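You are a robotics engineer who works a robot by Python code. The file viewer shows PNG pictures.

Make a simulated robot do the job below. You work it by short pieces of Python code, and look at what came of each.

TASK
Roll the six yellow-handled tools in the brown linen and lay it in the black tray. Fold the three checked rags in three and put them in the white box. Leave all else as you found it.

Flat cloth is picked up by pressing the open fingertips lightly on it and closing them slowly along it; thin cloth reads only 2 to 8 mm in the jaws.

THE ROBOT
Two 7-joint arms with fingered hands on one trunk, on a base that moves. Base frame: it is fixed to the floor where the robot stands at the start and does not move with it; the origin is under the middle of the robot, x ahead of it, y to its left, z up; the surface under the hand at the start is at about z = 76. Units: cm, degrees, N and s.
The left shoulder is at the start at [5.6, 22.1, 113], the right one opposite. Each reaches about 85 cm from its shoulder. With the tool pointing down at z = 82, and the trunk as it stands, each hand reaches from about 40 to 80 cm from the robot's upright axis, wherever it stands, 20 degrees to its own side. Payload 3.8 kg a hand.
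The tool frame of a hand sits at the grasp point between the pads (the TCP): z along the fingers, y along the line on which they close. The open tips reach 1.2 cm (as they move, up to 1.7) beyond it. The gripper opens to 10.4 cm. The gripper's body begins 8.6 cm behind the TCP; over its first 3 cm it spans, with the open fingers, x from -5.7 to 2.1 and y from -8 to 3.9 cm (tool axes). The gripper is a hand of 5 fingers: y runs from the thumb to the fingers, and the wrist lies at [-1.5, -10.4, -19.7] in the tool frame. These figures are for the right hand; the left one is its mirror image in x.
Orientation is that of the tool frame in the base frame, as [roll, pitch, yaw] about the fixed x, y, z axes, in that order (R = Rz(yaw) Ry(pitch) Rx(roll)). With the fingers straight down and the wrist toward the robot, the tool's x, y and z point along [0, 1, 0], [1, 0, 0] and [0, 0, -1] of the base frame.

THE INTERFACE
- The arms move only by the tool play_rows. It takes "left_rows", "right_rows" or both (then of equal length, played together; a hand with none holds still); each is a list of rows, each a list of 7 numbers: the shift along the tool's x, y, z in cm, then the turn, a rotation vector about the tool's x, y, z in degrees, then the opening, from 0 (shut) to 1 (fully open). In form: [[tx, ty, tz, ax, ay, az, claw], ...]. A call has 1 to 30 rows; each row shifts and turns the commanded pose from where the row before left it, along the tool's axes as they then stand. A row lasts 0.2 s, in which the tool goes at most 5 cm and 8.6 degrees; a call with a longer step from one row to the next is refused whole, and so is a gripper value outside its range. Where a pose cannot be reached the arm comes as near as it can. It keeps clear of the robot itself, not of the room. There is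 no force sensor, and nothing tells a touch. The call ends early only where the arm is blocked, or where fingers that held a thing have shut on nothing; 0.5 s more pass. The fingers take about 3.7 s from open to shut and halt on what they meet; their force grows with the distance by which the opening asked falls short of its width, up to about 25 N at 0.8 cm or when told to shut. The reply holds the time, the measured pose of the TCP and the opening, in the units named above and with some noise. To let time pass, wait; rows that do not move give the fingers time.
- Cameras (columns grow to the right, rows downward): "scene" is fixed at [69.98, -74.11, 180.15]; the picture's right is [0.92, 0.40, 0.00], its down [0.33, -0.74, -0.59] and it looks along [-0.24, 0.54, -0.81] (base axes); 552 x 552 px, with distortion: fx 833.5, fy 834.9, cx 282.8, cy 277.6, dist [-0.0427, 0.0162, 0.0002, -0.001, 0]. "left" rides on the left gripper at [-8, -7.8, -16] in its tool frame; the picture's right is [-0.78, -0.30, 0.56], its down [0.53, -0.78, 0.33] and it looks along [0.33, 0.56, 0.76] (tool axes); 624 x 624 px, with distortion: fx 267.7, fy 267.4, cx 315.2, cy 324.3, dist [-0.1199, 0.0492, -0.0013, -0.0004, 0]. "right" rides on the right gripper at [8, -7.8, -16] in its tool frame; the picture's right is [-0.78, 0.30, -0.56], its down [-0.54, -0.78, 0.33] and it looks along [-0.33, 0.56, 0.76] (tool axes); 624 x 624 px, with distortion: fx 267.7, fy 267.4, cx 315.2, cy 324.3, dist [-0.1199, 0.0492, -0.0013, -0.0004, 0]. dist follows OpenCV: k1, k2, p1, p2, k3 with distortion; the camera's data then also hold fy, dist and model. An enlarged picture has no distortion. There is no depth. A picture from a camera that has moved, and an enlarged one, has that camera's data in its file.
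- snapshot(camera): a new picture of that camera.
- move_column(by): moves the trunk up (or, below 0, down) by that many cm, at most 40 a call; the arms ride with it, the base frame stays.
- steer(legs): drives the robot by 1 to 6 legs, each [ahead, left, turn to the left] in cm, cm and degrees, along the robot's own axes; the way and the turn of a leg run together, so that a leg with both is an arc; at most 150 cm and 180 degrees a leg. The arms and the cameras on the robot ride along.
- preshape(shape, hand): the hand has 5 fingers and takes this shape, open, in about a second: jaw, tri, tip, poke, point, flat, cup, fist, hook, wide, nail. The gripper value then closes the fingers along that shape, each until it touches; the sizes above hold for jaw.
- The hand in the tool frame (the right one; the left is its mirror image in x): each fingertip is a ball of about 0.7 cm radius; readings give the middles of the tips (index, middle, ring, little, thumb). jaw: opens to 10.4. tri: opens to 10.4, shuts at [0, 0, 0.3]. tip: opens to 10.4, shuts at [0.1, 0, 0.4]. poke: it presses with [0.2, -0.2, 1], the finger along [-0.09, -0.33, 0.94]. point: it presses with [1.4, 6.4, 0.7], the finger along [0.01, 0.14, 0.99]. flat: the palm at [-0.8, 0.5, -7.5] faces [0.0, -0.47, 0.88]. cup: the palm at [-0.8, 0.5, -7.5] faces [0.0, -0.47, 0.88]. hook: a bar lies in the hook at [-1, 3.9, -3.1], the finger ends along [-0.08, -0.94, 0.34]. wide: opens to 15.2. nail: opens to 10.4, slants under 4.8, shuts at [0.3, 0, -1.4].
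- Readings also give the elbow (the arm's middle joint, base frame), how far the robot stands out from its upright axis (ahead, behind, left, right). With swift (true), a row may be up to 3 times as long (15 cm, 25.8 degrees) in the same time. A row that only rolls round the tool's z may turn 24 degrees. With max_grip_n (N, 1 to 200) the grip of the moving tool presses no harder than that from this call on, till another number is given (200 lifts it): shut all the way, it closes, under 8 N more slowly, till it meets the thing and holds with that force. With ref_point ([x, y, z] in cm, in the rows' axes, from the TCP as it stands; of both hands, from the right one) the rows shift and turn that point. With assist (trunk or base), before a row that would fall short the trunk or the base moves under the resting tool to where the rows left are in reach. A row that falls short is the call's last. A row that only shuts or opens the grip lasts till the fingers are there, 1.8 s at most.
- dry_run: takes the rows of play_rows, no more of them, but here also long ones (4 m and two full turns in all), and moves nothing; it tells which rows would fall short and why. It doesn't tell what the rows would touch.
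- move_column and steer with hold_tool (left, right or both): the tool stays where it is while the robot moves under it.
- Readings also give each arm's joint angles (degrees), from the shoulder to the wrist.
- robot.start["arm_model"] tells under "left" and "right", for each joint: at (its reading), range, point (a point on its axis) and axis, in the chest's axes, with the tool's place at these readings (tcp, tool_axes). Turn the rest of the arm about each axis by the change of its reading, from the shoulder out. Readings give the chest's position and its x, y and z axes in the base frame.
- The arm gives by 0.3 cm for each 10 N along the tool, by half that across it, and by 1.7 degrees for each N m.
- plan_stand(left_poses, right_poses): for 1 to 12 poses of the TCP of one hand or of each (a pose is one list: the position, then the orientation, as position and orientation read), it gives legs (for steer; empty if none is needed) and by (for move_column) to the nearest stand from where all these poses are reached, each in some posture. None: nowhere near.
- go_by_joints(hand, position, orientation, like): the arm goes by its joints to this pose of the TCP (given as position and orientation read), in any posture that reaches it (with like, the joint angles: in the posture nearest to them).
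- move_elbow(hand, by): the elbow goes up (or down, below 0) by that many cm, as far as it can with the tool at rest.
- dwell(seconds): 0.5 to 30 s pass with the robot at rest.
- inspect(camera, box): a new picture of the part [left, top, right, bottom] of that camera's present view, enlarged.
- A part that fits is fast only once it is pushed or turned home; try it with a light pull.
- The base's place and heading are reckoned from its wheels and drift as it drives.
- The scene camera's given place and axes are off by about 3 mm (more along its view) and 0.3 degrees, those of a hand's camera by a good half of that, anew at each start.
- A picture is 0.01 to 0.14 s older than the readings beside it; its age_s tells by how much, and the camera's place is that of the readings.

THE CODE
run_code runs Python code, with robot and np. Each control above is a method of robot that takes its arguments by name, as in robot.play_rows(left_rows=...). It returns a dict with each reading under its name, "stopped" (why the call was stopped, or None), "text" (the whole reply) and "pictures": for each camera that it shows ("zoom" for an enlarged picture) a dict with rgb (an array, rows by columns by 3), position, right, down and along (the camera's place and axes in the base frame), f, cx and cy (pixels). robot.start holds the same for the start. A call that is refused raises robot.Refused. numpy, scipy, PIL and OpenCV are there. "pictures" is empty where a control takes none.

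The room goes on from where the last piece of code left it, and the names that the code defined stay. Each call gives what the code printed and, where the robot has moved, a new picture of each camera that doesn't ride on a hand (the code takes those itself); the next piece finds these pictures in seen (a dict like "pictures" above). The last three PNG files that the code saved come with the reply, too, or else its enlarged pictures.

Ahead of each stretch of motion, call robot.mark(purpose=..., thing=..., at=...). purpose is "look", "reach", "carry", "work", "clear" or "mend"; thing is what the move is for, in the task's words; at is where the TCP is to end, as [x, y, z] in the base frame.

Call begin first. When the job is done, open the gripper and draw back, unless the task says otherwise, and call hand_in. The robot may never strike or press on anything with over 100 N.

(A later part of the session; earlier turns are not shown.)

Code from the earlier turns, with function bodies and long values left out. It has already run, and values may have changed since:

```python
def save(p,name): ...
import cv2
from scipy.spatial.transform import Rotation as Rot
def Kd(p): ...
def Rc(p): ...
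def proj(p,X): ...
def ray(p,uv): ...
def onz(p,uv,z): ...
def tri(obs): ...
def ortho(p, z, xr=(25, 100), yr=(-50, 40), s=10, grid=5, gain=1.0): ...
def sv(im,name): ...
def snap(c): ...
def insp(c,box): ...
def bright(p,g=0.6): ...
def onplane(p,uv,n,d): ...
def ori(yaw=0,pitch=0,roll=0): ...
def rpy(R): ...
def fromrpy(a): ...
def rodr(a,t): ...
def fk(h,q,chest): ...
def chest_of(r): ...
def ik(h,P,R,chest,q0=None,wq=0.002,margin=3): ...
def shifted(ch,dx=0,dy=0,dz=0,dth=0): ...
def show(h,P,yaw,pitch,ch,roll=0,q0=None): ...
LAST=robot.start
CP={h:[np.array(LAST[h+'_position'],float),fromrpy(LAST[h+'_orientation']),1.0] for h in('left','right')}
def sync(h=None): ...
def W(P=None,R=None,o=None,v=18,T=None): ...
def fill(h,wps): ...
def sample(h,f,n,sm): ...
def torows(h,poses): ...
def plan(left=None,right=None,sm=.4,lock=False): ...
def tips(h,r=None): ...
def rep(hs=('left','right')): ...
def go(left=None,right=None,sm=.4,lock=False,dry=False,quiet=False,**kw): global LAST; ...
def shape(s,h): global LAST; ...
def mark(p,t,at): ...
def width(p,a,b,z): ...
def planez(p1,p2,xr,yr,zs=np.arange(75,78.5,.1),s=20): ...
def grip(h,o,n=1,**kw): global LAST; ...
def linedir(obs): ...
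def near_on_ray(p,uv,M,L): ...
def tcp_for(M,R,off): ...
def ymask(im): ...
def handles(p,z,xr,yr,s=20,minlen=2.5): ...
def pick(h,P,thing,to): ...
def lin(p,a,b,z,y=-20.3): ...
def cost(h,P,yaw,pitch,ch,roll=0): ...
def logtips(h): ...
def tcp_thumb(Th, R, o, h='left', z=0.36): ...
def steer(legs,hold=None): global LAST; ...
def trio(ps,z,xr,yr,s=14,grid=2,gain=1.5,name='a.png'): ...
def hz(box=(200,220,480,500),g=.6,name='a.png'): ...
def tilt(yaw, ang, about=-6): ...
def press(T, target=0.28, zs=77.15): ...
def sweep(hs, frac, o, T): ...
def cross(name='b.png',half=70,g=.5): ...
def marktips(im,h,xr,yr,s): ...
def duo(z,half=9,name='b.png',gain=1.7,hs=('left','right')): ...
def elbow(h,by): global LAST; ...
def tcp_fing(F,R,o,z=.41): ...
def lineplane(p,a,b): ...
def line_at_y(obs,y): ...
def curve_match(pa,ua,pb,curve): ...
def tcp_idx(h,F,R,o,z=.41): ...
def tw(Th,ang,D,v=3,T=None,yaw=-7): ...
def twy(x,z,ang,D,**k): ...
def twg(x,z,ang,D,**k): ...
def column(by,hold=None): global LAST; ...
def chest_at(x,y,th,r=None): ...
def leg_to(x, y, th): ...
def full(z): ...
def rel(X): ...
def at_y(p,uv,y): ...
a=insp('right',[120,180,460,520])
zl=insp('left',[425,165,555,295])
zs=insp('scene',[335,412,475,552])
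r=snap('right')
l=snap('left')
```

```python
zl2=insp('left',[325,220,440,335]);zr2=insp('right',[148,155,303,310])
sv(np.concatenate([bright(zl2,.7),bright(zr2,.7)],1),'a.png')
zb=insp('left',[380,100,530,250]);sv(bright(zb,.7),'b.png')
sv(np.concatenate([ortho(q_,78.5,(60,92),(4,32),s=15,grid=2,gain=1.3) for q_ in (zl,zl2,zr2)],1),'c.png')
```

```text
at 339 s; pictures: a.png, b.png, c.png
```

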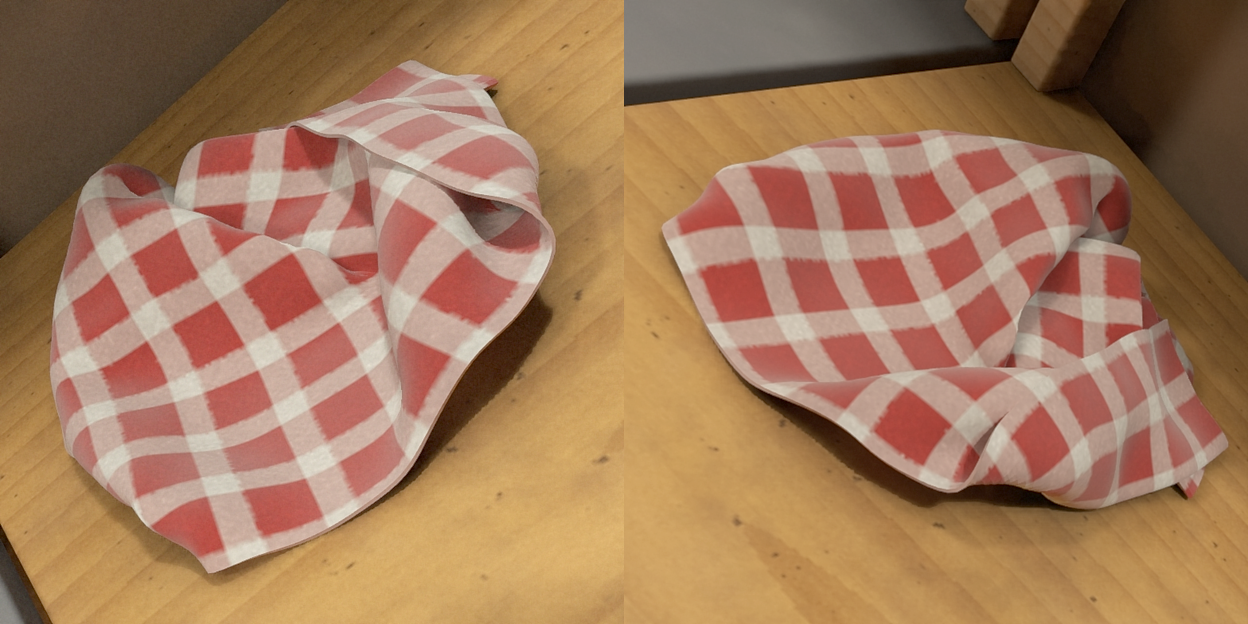

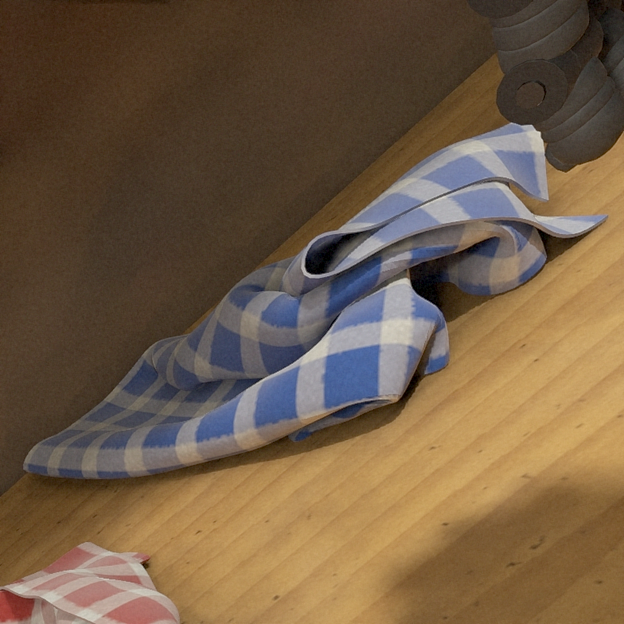

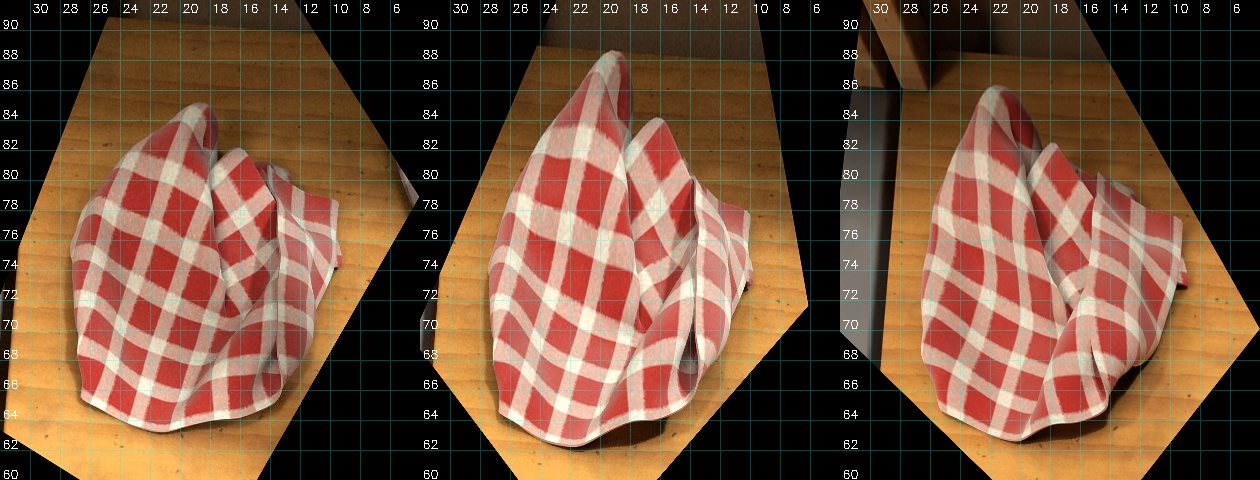

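```python
print('C1',tri([(zl2,(210,572)),(zr2,(38,226)),(zl,(190,521))]))
print('C2',tri([(zl2,(288,124)),(zr2,(543,320)),(zl,(318,138))]))
print('k',tri([(zl2,(412,61)),(zr2,(603,442)),(zl,(475,95))]))
print('C3',tri([(zl2,(497,82)),(zr2,(566,498)),(zl,(546,145))]))
print('loop',tri([(zl2,(553,240)),(zr2,(330,490)),(zl,(567,340))]))
print('w1',tri([(zl2,(246,545)),(zr2,(62,257)),(zl,(228,510))]))
print('w2',tri([(zl2,(337,505)),(zr2,(95,335)),(zl,(305,505))]))
zl3=insp('left',[360,215,435,290]);zr3=insp('right',[235,205,305,275])
sv(np.concatenate([bright(zl3,.7),bright(zr3,.7)],1),'a.png')
zl4=insp('left',[330,270,400,340]);zr4=insp('right',[148,180,218,250])
sv(np.concatenate([bright(zl4,.7),bright(zr4,.7)],1),'b.png')
```

```text
C1 (array([66.45, 26.52, 76.86]), [0.18, 0.19, 0.24])
C2 (array([79.87, 14.36, 79.01]), [0.48, 0.27, 0.39])
k (array([79.01,  9.27, 77.59]), [0.16, 0.26, 0.28])
C3 (array([75.24,  8.74, 76.96]), [0.15, 0.25, 0.25])
loop (array([64.78, 14.04, 79.05]), [0.18, 0.26, 0.4])
w1 (array([66.  , 25.2 , 77.07]), [0.21, 0.2, 0.25])
w2 (array([64.86, 22.72, 76.79]), [0.18, 0.24, 0.12])
at 339 s; pictures: a.png, b.png
```

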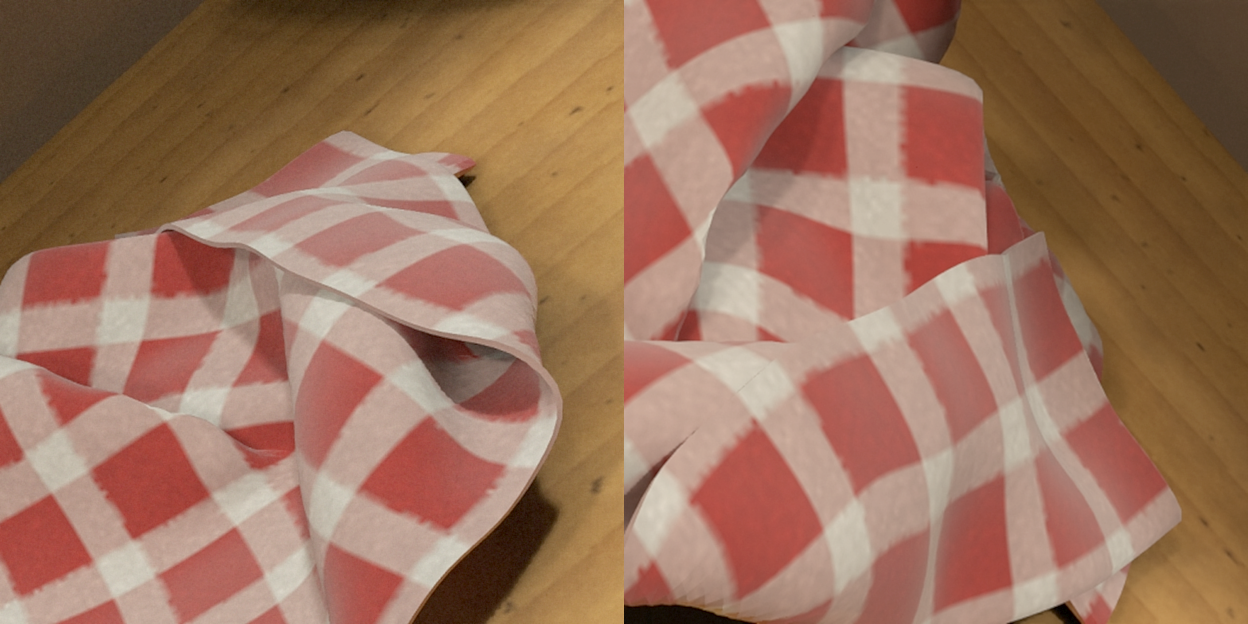

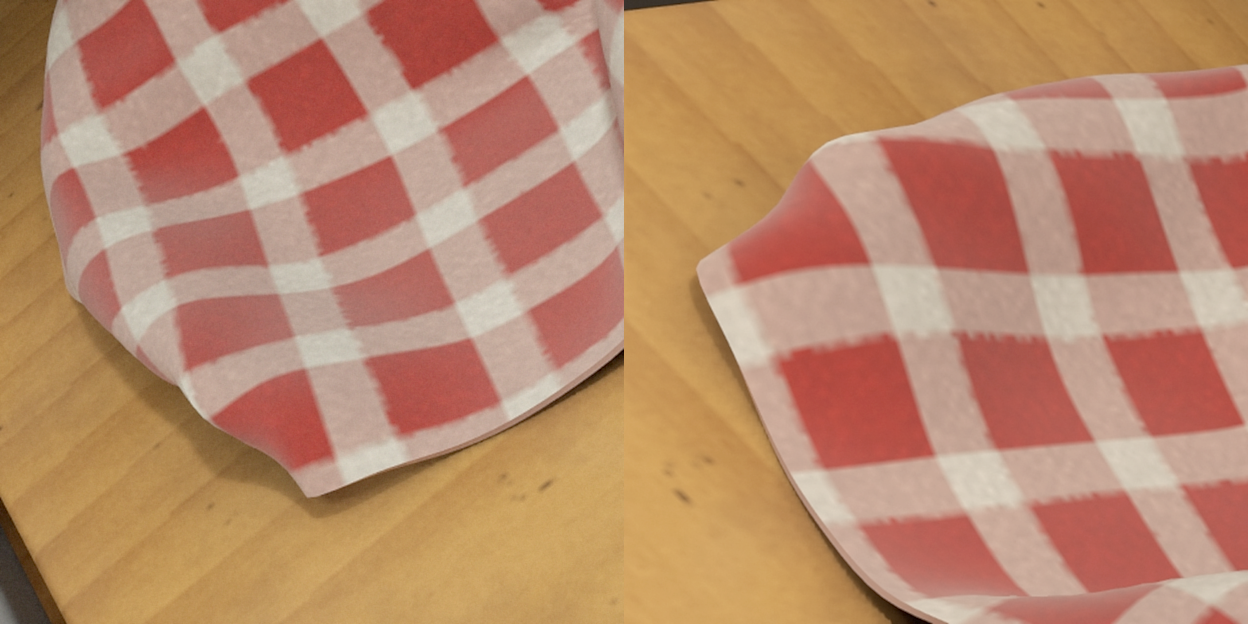

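```python
from scipy.ndimage import gaussian_filter, uniform_filter
def feat(p):
    a=np.asarray(p['rgb']).astype('float32')+3
    s=a.sum(2,keepdims=True); c=a/s
    return np.dstack([c[...,0]*3,c[...,2]*3,np.log(s[...,0])*.15]).astype('float32')
def hmap(ps,xr,yr,zs=np.arange(76.3,82.5,.1),s=8,win=.7):
    H=int((xr[1]-xr[0])*s);Wd=int((yr[1]-yr[0])*s)
    xs=xr[1]-(np.arange(H)+.5)/s; ys=yr[1]-(np.arange(Wd)+.5)/s
    X,Y=np.meshgrid(xs,ys,indexing='ij');F=[cv2.GaussianBlur(feat(p),(0,0),1.5) for p in ps];C=[]
    for zz in zs:
        P=np.stack([X.ravel(),Y.ravel(),np.full(X.size,zz)],1);I=[]
        for p,f in zip(ps,F):
            uv=proj(p,P).reshape(H,Wd,2).astype('float32');im=cv2.remap(f,uv[...,0],uv[...,1],cv2.INTER_LINEAR,borderMode=cv2.BORDER_REPLICATE)
            I.append(im-gaussian_filter(im,(s*2,s*2,0))*.7)
        c=sum(np.abs(I[i]-I[j]).sum(2) for i in range(len(I)) for j in range(i))
        C.append(gaussian_filter(c,win*s))
    Z=zs[np.argmin(C,0)]
    return X,Y,Z
def hshow(ps,xr,yr,name='a.png',k=3,**kw):
    X,Y,Z=hmap(ps,xr,yr,**kw);s=kw.get('s',8)
    X2,Y2,Z2=[cv2.resize(A.astype('float32'),None,fx=k,fy=k,interpolation=cv2.INTER_LINEAR) for A in (X,Y,gaussian_filter(Z,1.5))]
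    P=np.stack([X2.ravel(),Y2.ravel(),Z2.ravel()],1).astype(float)
    uv=proj(ps[0],P).reshape(*X2.shape,2).astype('float32');im=cv2.remap(bright(ps[0],.7),uv[...,0],uv[...,1],cv2.INTER_LINEAR)
    col=cv2.applyColorMap(np.clip((Z2-76.3)/5.5*255,0,255).astype('uint8'),cv2.COLORMAP_TURBO)[...,::-1].copy()
    S=s*k
    for x in range(int(np.ceil(xr[0]/2)*2),int(xr[1]),2):
        for y in range(int(np.ceil(yr[0]/2)*2),int(yr[1]),2):
            r_,c_=int((xr[1]-x)*S),int((yr[1]-y)*S)
            if r_<Z2.shape[0] and c_<Z2.shape[1]:
                cv2.putText(col,'%.1f'%(Z2[r_,c_]-76.6),(c_-10,r_+4),0,.38,(0,0,0),1);cv2.circle(im,(c_,r_),2,(0,255,255),-1)
        cv2.putText(im,str(x),(2,int((xr[1]-x)*S)+4),0,.4,(255,255,255),1)
    for y in range(int(np.ceil(yr[0]/2)*2),int(yr[1]),2): cv2.putText(im,str(y),(int((yr[1]-y)*S)-6,12),0,.4,(255,255,255),1)
    sv(np.concatenate([im,col],1),name);return X,Y,Z
_=hshow([zl,zl2,zr2],(62,87),(6,30))
```

```text
at 339 s; pictures: a.png
```

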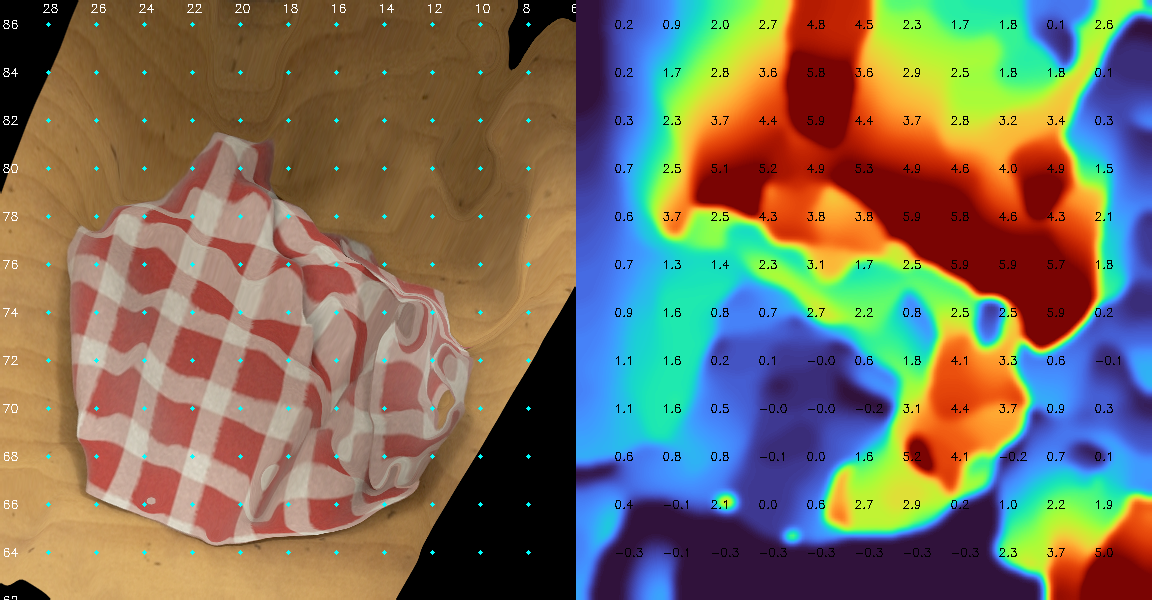

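```python
def chk(h,ws,ch=None):
    ch=ch or chest_of(LAST);q=np.array(LAST[h+'_joint angles'])
    for P,yaw,pi,*ro in ws: q=show(h,list(P),yaw,pi,ch,roll=ro[0] if ro else 0,q0=q)
chk('right',[((64,7,88),18,20),((75,11,86),18,20),((78.5,13,79),18,20),((78.5,13,79),45,20),((78.5,13,79),70,10)])
mark('reach','red checked rag',[75,11,86])
w=[W([75,10.5,86],ori(18,20),.45,v=16)]
go(right=w,dry=True);go(right=w)
r=snap('right');sv(bright(r,.6),'r.png')
zr5=insp('right',[190,260,390,460]);sv(bright(zr5,.6),'a.png')
```

```text
r [64, 7, 88] 18 20 0 err 0.00 [ 15.  33. -10. 126.  13. -69.  28.] elbow [ 27. -20.  89.] wrist [ 49.   0. 103.]
r [75, 11, 86] 18 20 0 err 0.00 [ 34.  24. -17.  98.  12. -60.  21.] elbow [ 34. -14.  90.] wrist [ 60.   4. 101.]
r [78.5, 13, 79] 18 20 0 err 0.00 [ 38.  19. -20.  80.   9. -47.  21.] elbow [ 35. -10.  90.] wrist [63.  6. 94.]
r [78.5, 13, 79] 45 20 0 err 0.00 [ 42.  23. -16.  70.  53. -46. -30.] elbow [ 37. -12.  92.] wrist [68.  0. 94.]
r [78.5, 13, 79] 70 10 0 err 0.00 [ 63.  17. -17.  39.  65. -67. -64.] elbow [43. -7. 99.] wrist [75. -0. 97.]
10 rows; every row is in reach
right fingertips at the last pose, as now bent (base frame): [[78.0, 12.1, 86.5], [78.5, 10.4, 86.5], [79.0, 8.8, 86.9], [79.2, 7.4, 88.1], [72.1, 9.5, 84.3]]
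t 340.7
right pos [74.98, 10.49, 85.73] err [-0.02 -0.01 -0.27] [-0.3  0.5 -0. ] open 4.77 q [34.6, 26.0, -18.0, 97.8, 13.5, -60.2, 22.2] elbow [34.61, -14.22, 90.31]
   tips [[0.61, 3.07, 0.41], [-1.08, 3.13, 0.45], [-2.83, 3.26, 0.0], [-4.14, 3.28, -1.11], [-0.03, -3.16, 0.28]]
at 341 s; pictures: scene, r.png, a.png
```

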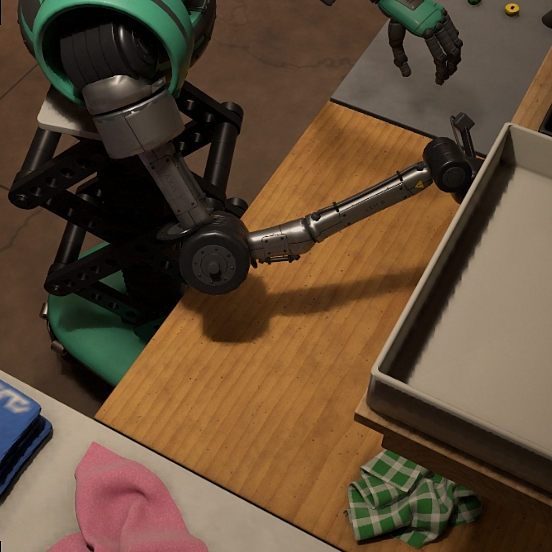

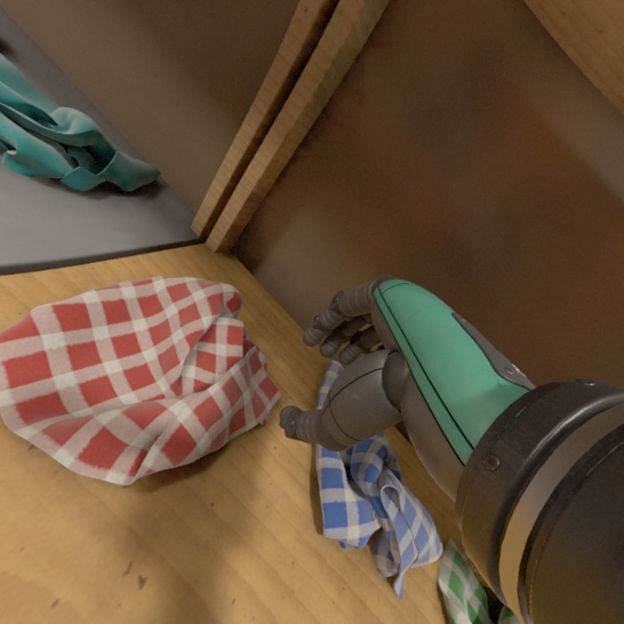

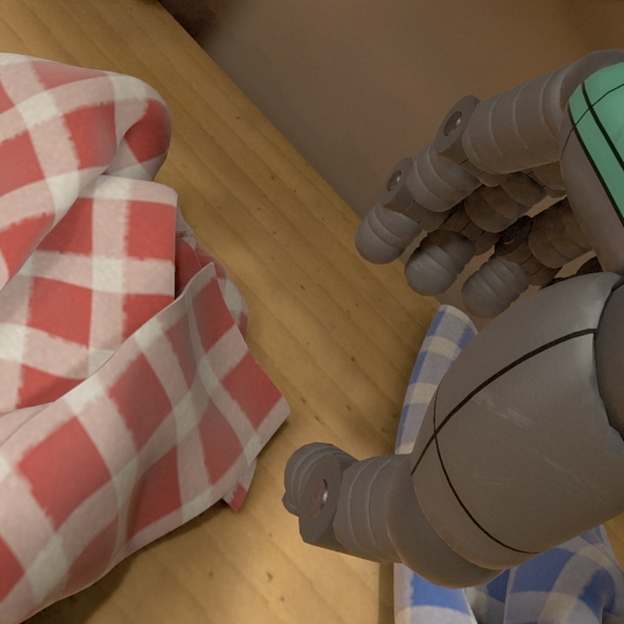

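```python
zr6=insp('right',[195,315,295,435]);zl6=insp('left',[360,215,435,290])
zb1=insp('right',[290,410,490,610])
sv(np.concatenate([cv2.resize(bright(zr6,.6),(624,624)),bright(zl6,.7)],1),'a.png');print(zr6['rgb'].shape)
sv(bright(zb1,.6),'b.png')
print('C2',tri([(zr5,(213,263)),(zr3,(420,232)),(zl3,(158,230))]),tri([(zr5,(213,263)),(zr3,(420,232))]))
print('k',tri([(zr5,(289,408)),(zr3,(557,512)),(zl3,(345,131))]),tri([(zr5,(289,408)),(zr3,(557,512))]))
print('C3',tri([(zr5,(236,510)),(zr2,(566,498)),(zl3,(474,163))]))
print('pk',tri([(zr5,(176,192)),(zr3,(358,92))]))
print('s9',tri([(zr5,(194,283)),(zr3,(383,255))]),'s8',tri([(zr5,(165,313)),(zr3,(325,272))]),'s7',tri([(zr5,(122,358)),(zr3,(245,320))]))
```

```text
(624, 624, 3)
C2 (array([79.16, 14.52, 79.4 ]), [0.41, 0.01, 0.42]) (array([80.58, 14.8 , 78.45]), [0.05, 0.05])
k (array([79.1 ,  9.4 , 77.43]), [0.14, 0.21, 0.18]) (array([79.82,  9.33, 76.67]), [0.03, 0.03])
C3 (array([75.25,  8.88, 76.86]), [0.12, 0.19, 0.16])
pk (array([80.72, 17.29, 79.52]), [0.1, 0.1])
s9 (array([79.34, 14.81, 78.37]), [0.02, 0.02]) s8 (array([77.  , 14.88, 78.93]), [0.18, 0.18]) s7 (array([74.99, 14.95, 78.55]), [0.33, 0.33])
at 341 s; pictures: a.png, b.png
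```

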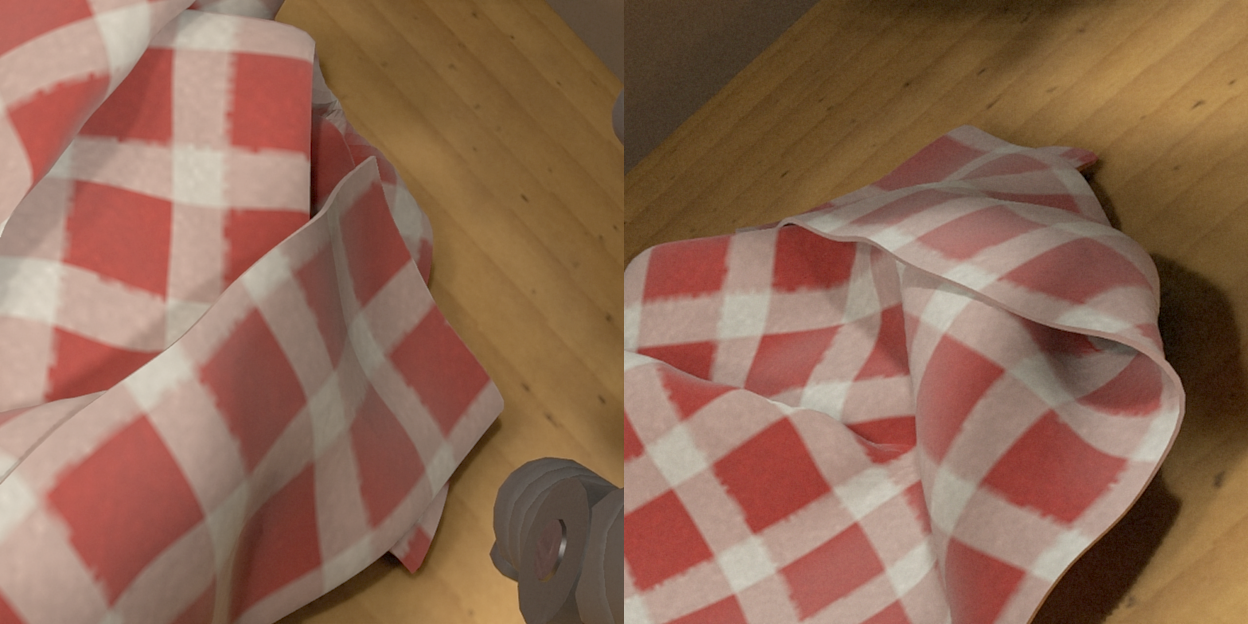

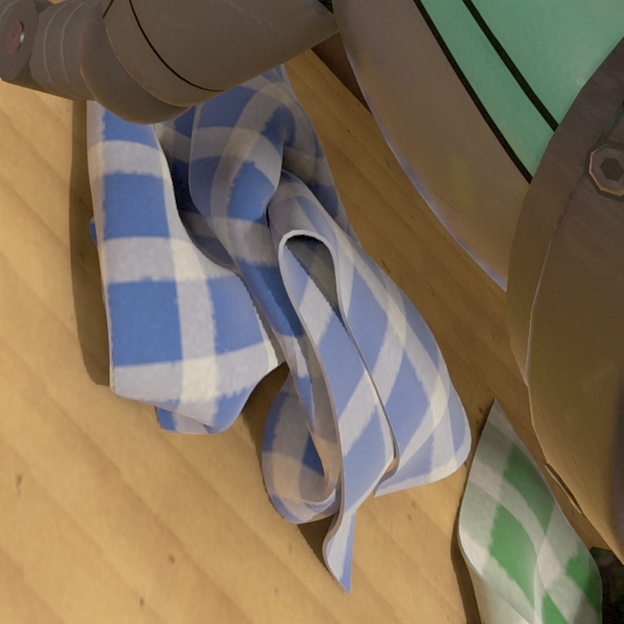

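```python
print(zr6['position'],zr3['position'])
print('C2',tri([(zr6,(373,156)),(zr3,(420,232))]))
print('hem stripe',tri([(zr6,(423,278)),(zr3,(472,368))]))
print('cross1',tri([(zr6,(365,345)),(zr3,(415,420))]))
print('cross2',tri([(zr6,(438,468)),(zr3,(497,548))]))
print('cross3',tri([(zr6,(326,415)),(zr3,(385,428))]))
print('low grey',tri([(zr6,(330,108)),(zr3,(368,178))]))
print('low pale end',tri([(zr6,(428,232)),(zr3,(470,335))]))
for zz in (77,77.5,78): print(zz,onz(zr6,(330,108),zz).round(1),onz(zr6,(390,185),zz).round(1),onz(zr6,(430,240),zz).round(1))
print('bench',tri([(zr6,(478,184)),(zr3,(515,290))]))
sv(np.concatenate([ortho(q_,78.2,(73,85),(7,19),s=45,grid=1,gain=1.5) for q_ in (zr3,zr6)],1),'a.png')
sv(np.concatenate([ortho(q_,76.6,(73,87),(5,19),s=40,grid=1,gain=1.5) for q_ in (zr3,zr6)],1),'b.png')
```

```text
[60.46 14.23 98.19] [ 42.33   8.4  103.71]
C2 (array([80.64, 14.83, 78.4 ]), [0.07, 0.07])
hem stripe (array([79.91, 12.37, 77.58]), [0.03, 0.03])
cross1 (array([77.97, 12.35, 77.18]), [0.02, 0.02])
cross2 (array([77.3 ,  9.66, 76.89]), [0.06, 0.06])
cross3 (array([74.84, 12.27, 78.97]), [0.02, 0.02])
low grey (array([80.85, 16.19, 78.3 ]), [0.02, 0.02])
low pale end (array([81.4 , 12.92, 77.1 ]), [0.01, 0.01])
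77 [82.2 16.3 77. ] [81.7 14.2 77. ] [81.4 12.8 77. ]
77.5 [81.7 16.3 77.5] [81.2 14.2 77.5] [80.9 12.8 77.5]
78 [81.1 16.2 78. ] [80.7 14.2 78. ] [80.4 12.8 78. ]
bench (array([82.86, 12.9 , 77.7 ]), [0.09, 0.09])
at 341 s; pictures: a.png, b.png
```

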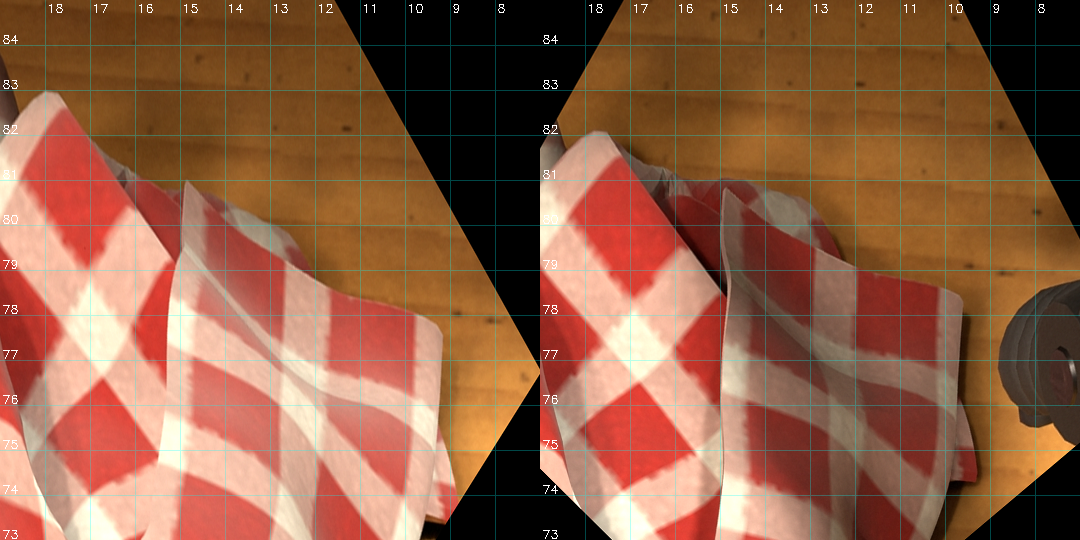

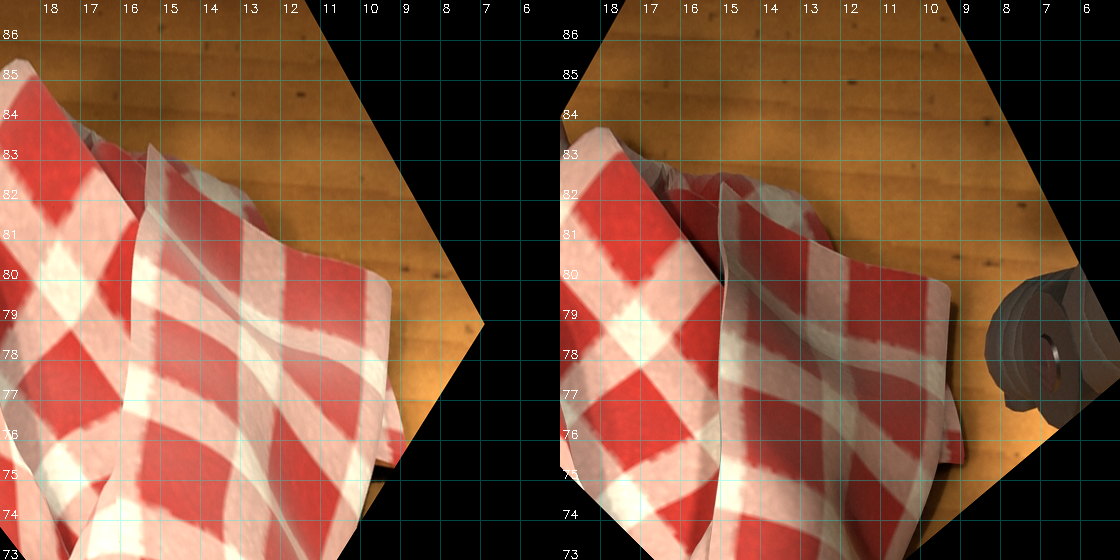

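```python
zr7=insp('right',[20,350,220,550]);zl7=insp('left',[375,230,445,310])
sv(np.concatenate([bright(zr7,.6),bright(zl7,.7)],1),'a.png')
sv(np.concatenate([ortho(q_,78.5,(60,76),(8,24),s=26,grid=1,gain=1.2) for q_ in (zr7,zr2,zl7)],1),'b.png')
```

```text
at 341 s; pictures: a.png, b.png
```

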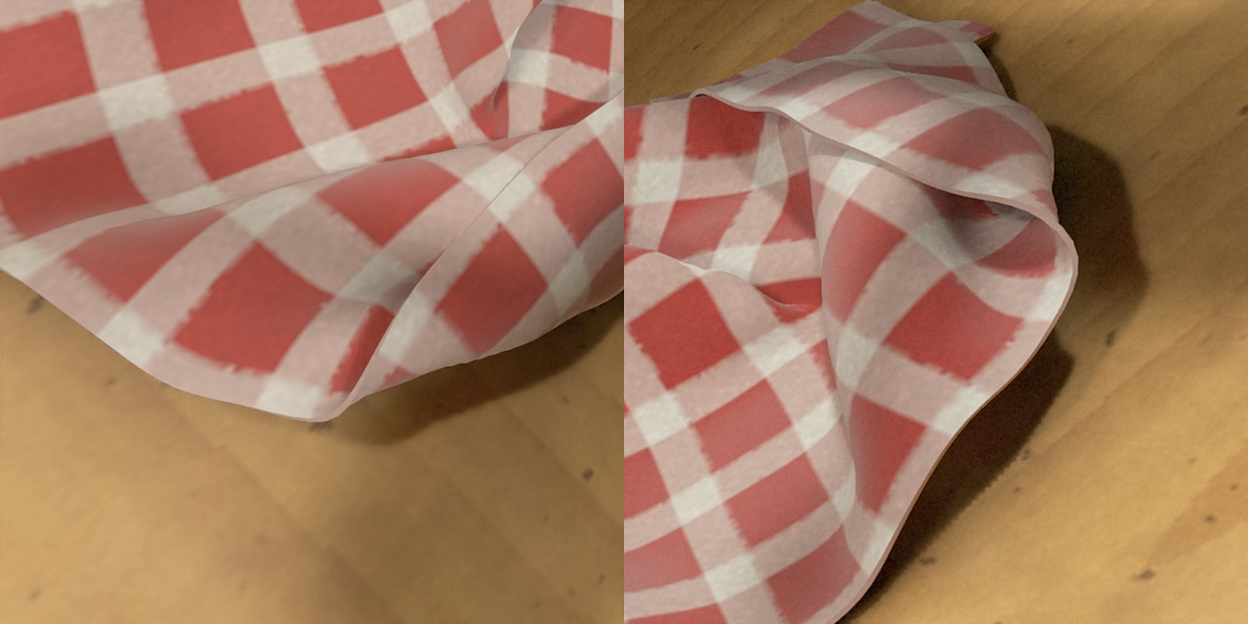

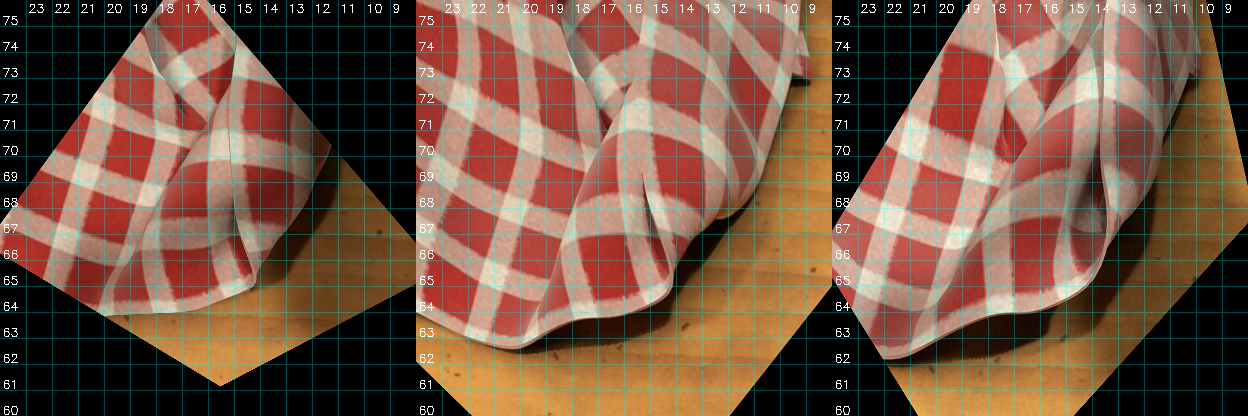

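```python
chk('right',[((64,17,83),12,30),((65.5,17.3,79),12,30),((52,5,100),12,30),((50,2,118),10,35)])
mark('reach','red checked rag',[64.4,17.1,79.1])
w=[W([66,16,85.5],ori(12,28),.32,v=14),W([63.8,17,82],ori(12,30),v=8),W([64.4,17.1,79.15],v=4)]
go(right=w)
zr8=insp('right',[200,290,400,490]);zl8=insp('left',[350,215,470,335])
sv(np.concatenate([bright(zr8,.6),bright(zl8,.7)],1),'a.png');print(tips('right'))
```

```text
r [64, 17, 83] 12 30 0 err 0.00 [ 15.  16. -26. 115. -23. -58.  42.] elbow [ 25. -12.  85.] wrist [46. 12. 95.]
r [65.5, 17.3, 79] 12 30 0 err 0.00 [ 15.  15. -26. 107. -26. -52.  46.] elbow [ 25. -11.  85.] wrist [47. 12. 91.]
r [52, 5, 100] 12 30 0 err 7.22 [  36.   32.  -16.  141.   13. -108.   36.] elbow [ 35. -17.  92.] wrist [ 42.   4. 117.]
r [50, 2, 118] 10 35 0 err 4.14 [  84.   61.  -23.  141.   61. -112.   58.] elbow [ 40. -26. 112.] wrist [ 34.  -2. 133.]
t 343.5
right pos [64.4, 17.01, 78.87] err [ 0.   -0.09 -0.28] [-0.2  0.2 -0.2] open 3.33 q [13.6, 16.4, -27.0, 109.4, -27.0, -52.9, 47.0] elbow [24.3, -12.2, 85.0]
   tips [[0.67, 2.29, 0.35], [-1.02, 2.39, 0.43], [-2.71, 2.5, -0.04], [-4.16, 2.71, -1.15], [0.02, -2.35, 0.37]]
[[66.37784648 18.11062932 79.70200864]
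 [66.84731724 16.48216192 79.68818412]
 [67.05737866 14.80122075 80.15659741]
 [66.99153032 13.30997654 81.22923653]
 [62.58081329 16.64507409 77.38097723]]
at 344 s; pictures: scene, a.png
```

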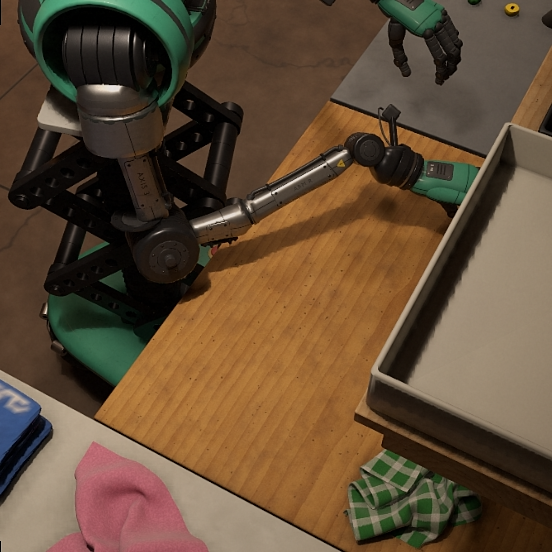

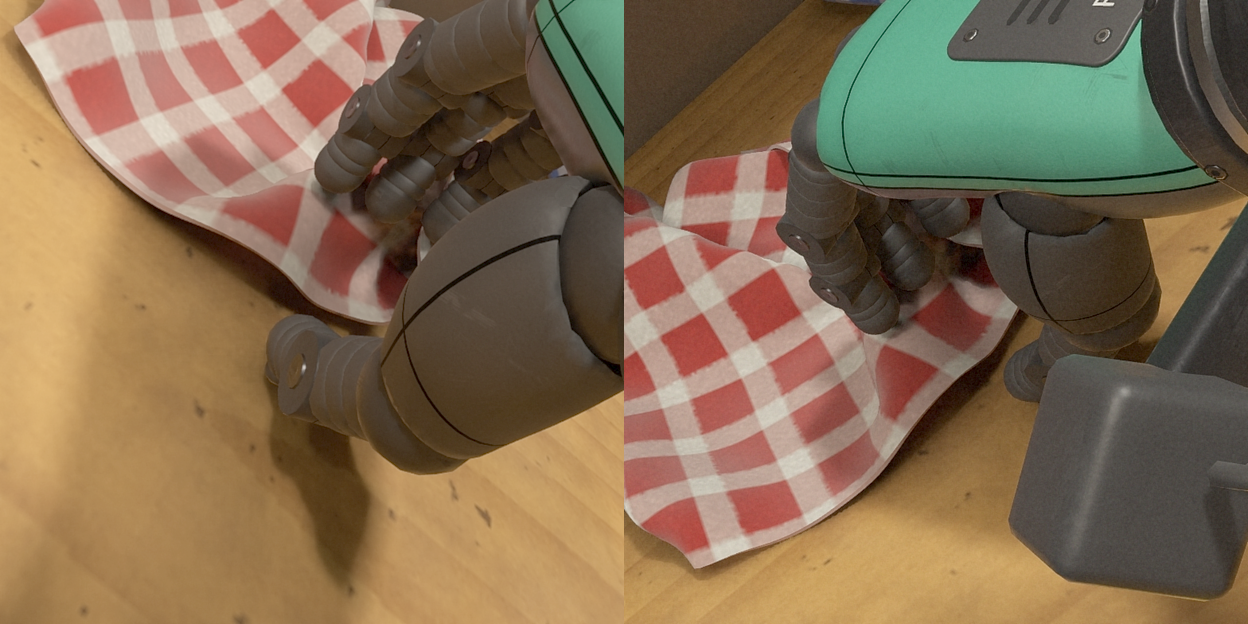

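```python
mark('reach','red checked rag',[65.7,17.3,79.1])
go(right=[W([65.7,17.3,79.2],v=3),W([65.7,17.3,79.2],o=0,T=1.2)],sm=.2)
grip('right',0,1)
mark('carry','red checked rag',[62,17,87])
go(right=[W([62,17,87],v=8)])
zr8=insp('right',[130,240,430,540]);l=snap('left')
sv(np.concatenate([bright(zr8,.6),bright(l,.7)],1),'a.png')
CH22=(np.array([2.88,11.5,136.19]),np.array(Rot.from_euler('z',17.4,degrees=True).as_matrix()))
```

```text
t 351.8
right pos [65.63, 17.26, 78.93] err [-0.07 -0.04 -0.27] [-0.2  0.2 -0.1] open 0.0 q [15.7, 15.9, -26.8, 107.0, -26.0, -52.4, 46.4] elbow [25.19, -11.7, 85.11]
   tips [[0.71, 0.3, 0.39], [-1.13, 0.16, 0.46], [-2.77, -0.03, 0.11], [-4.22, 0.16, -1.17], [-0.17, 0.38, 0.23]]
right pos [65.63, 17.26, 78.92] err [-0.07 -0.04 -0.28] [-0.2  0.2 -0.1] open 0.0 q [15.7, 15.9, -26.8, 107.0, -26.0, -52.4, 46.4] elbow [25.19, -11.7, 85.11]
   tips [[0.71, 0.3, 0.39], [-1.13, 0.16, 0.46], [-2.77, -0.03, 0.11], [-4.22, 0.16, -1.17], [-0.17, 0.38, 0.23]]
t 354.6
right pos [62.04, 16.98, 86.74] err [ 0.04 -0.02 -0.26] [-0.1  0.2 -0.1] open 0.0 q [15.8, 16.9, -27.1, 122.1, -22.0, -66.2, 40.2] elbow [25.38, -12.08, 85.29]
   tips [[0.76, 0.3, 0.43], [-1.24, 0.39, 0.38], [-2.88, 0.45, 0.11], [-4.14, 0.56, -1.18], [-0.22, -0.44, 0.02]]
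at 355 s; pictures: scene, a.png
```

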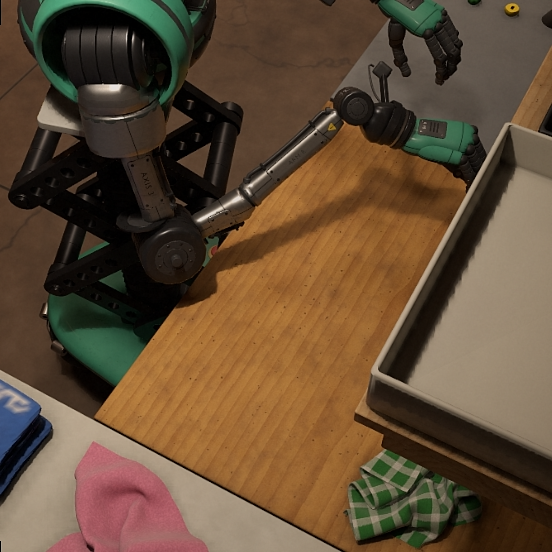

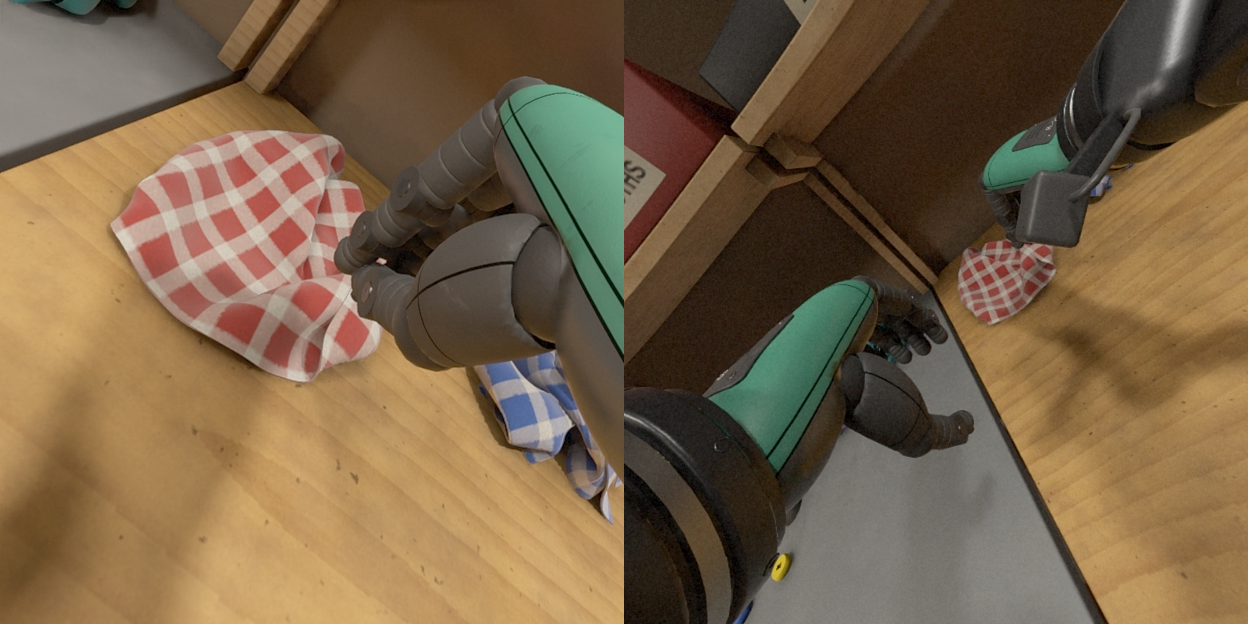

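```python
zr9=insp('right',[190,330,330,470]);zl9=insp('left',[365,225,445,305])
sv(np.concatenate([bright(zr9,.6),bright(zl9,.6)],1),'a.png')
sv(np.concatenate([ortho(q_,78.5,(60,76),(8,24),s=30,grid=1,gain=1.3) for q_ in (zr9,zl9)],1),'b.png')
```

```text
at 355 s; pictures: a.png, b.png
```

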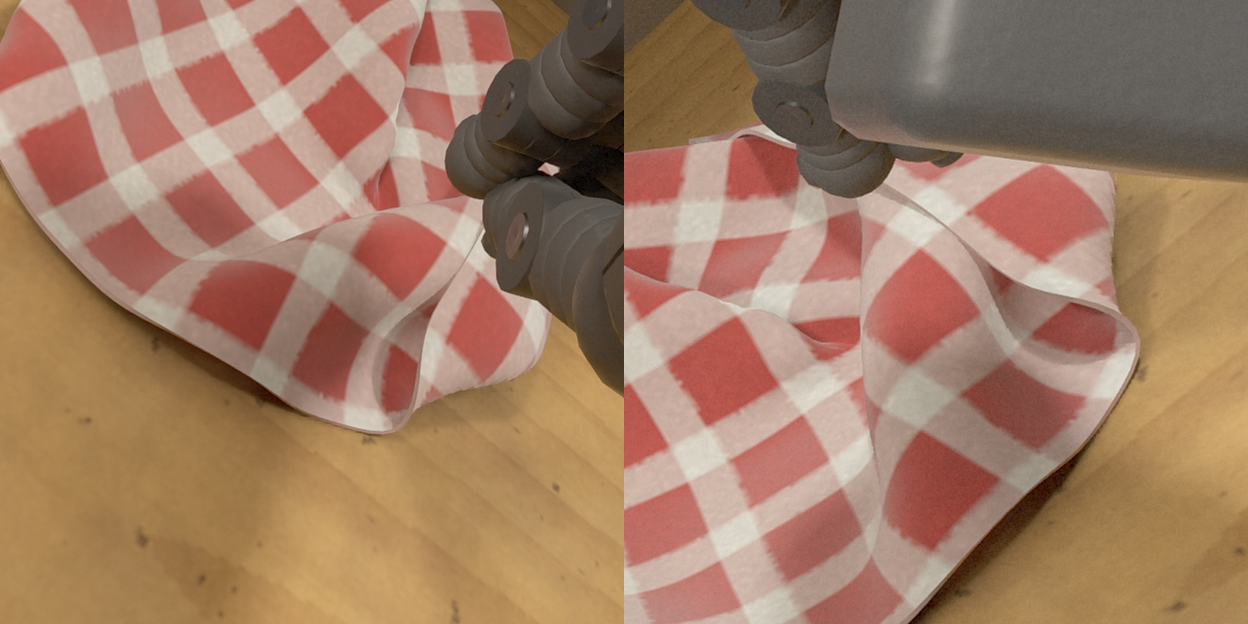

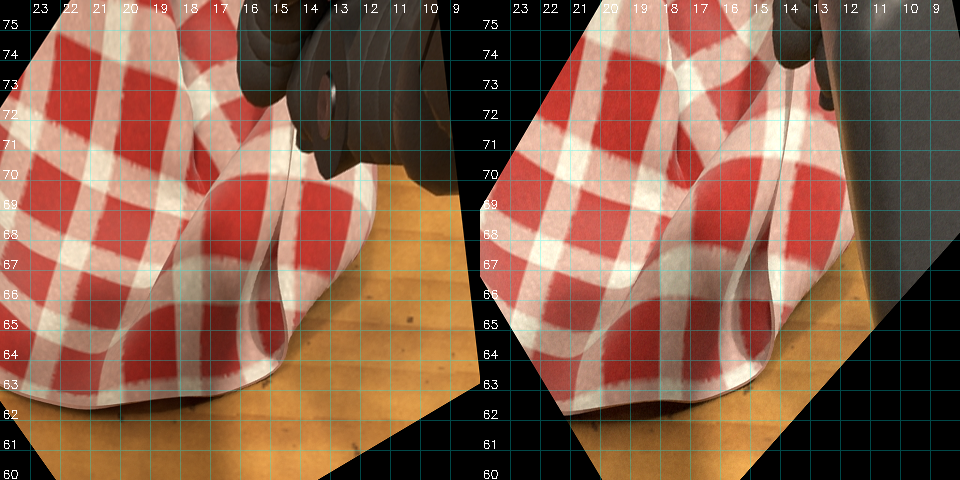

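```python
mark('mend','red checked rag',[66.8,18.2,77.7])
go(right=[W([66.3,18.2,82],ori(10,4),.5,v=8),W([66.8,18.2,77.8],ori(10,2),v=4)])
zr8=insp('right',[200,290,400,490]);zl8=insp('left',[350,215,470,335])
sv(np.concatenate([bright(zr8,.6),bright(zl8,.7)],1),'a.png');print(tips('right').round(2))
```

```text
t 358.2
right pos [66.8, 18.13, 77.59] err [ 0.   -0.07 -0.21] [-0.3  0.1  0.1] open 5.01 q [35.0, 12.7, -27.1, 92.7, 1.0, -78.1, 34.6] elbow [33.4, -7.39, 88.4]
   tips [[0.66, 3.27, 0.4], [-1.1, 3.27, 0.45], [-2.81, 3.24, 0.03], [-4.2, 3.47, -1.32], [-0.14, -3.45, 0.31]]
[[69.91 19.35 77.29]
 [70.22 17.62 77.25]
 [70.48 15.93 77.68]
 [70.91 14.6  79.04]
 [63.44 17.39 77.17]]
at 358 s; pictures: scene, a.png
```

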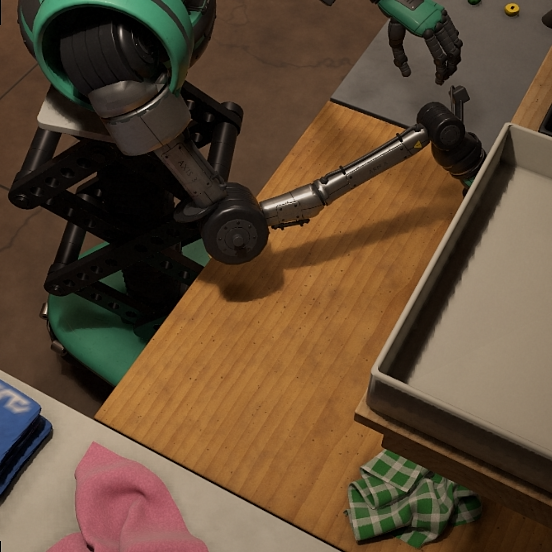

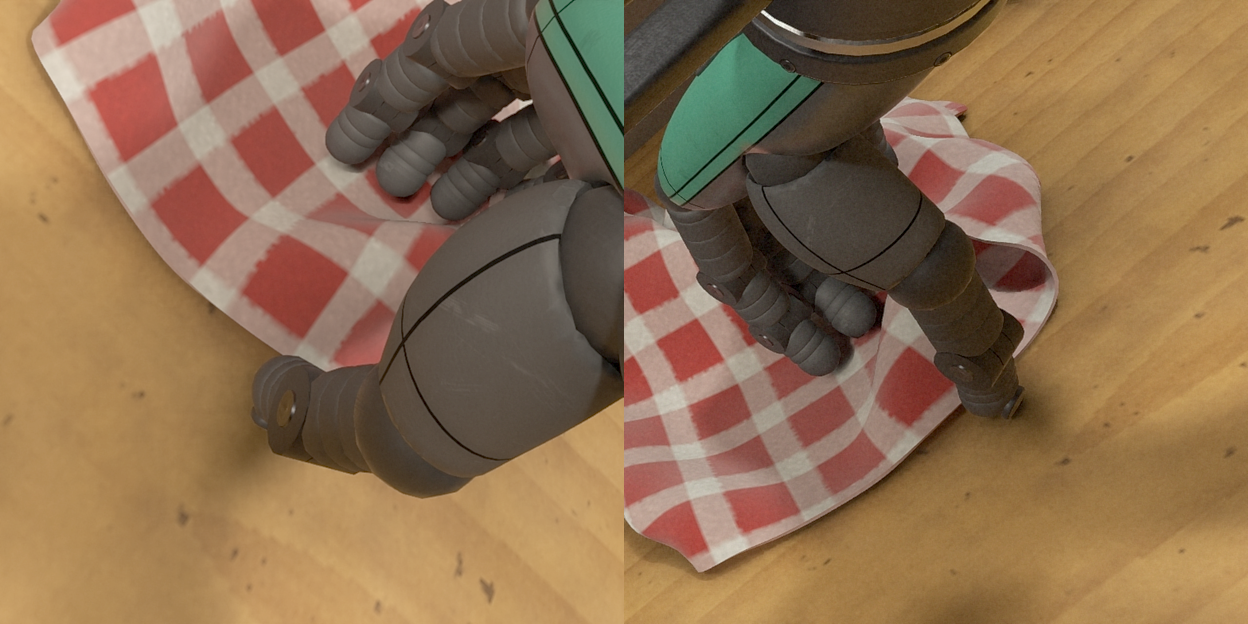

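```python
go(right=[W(CP['right'][0]+[0,0,-.3],v=2)],sm=0)
sweep(['right'],-.3,.05,2.0)
grip('right',0,1)
zr8=insp('right',[200,290,400,490]);zl8=insp('left',[350,215,470,335])
sv(np.concatenate([bright(zr8,.6),bright(zl8,.7)],1),'a.png')
```

```text
t 358.8
right pos [66.78, 18.12, 77.56] err [-0.02 -0.08  0.06] [-0.2  0.3  0.1] open 5.13 q [35.0, 12.6, -27.1, 92.5, 1.1, -77.9, 34.6] elbow [33.4, -7.39, 88.4]
   tips [[0.66, 3.27, 0.4], [-1.1, 3.27, 0.45], [-2.81, 3.24, 0.03], [-4.2, 3.47, -1.32], [0.01, -3.39, 0.26]]
t 362.1
right pos [66.18, 18.01, 77.45] err [ 0.07 -0.07 -0.05] [-0.2 -0.1  0.1] open 0.9 q [33.7, 13.0, -27.2, 94.2, 0.5, -78.1, 35.0] elbow [32.91, -7.7, 88.1]
   tips [[0.66, 1.15, 0.33], [-0.96, 0.86, 0.22], [-2.85, 0.79, 0.0], [-4.19, 1.17, -1.16], [0.23, 0.13, -0.14]]
right pos [66.13, 18.08, 77.49] err [ 0.02  0.   -0.01] [-0.1 -0.1  0.1] open 0.63 q [33.7, 13.0, -27.2, 94.4, 0.5, -78.1, 35.0] elbow [32.91, -7.7, 88.1]
   tips [[0.53, 1.27, 0.36], [-1.12, 0.84, 0.24], [-2.77, 0.64, 0.14], [-4.27, 0.82, -1.12], [0.12, 0.03, -0.05]]
at 363 s; pictures: scene, a.png
```

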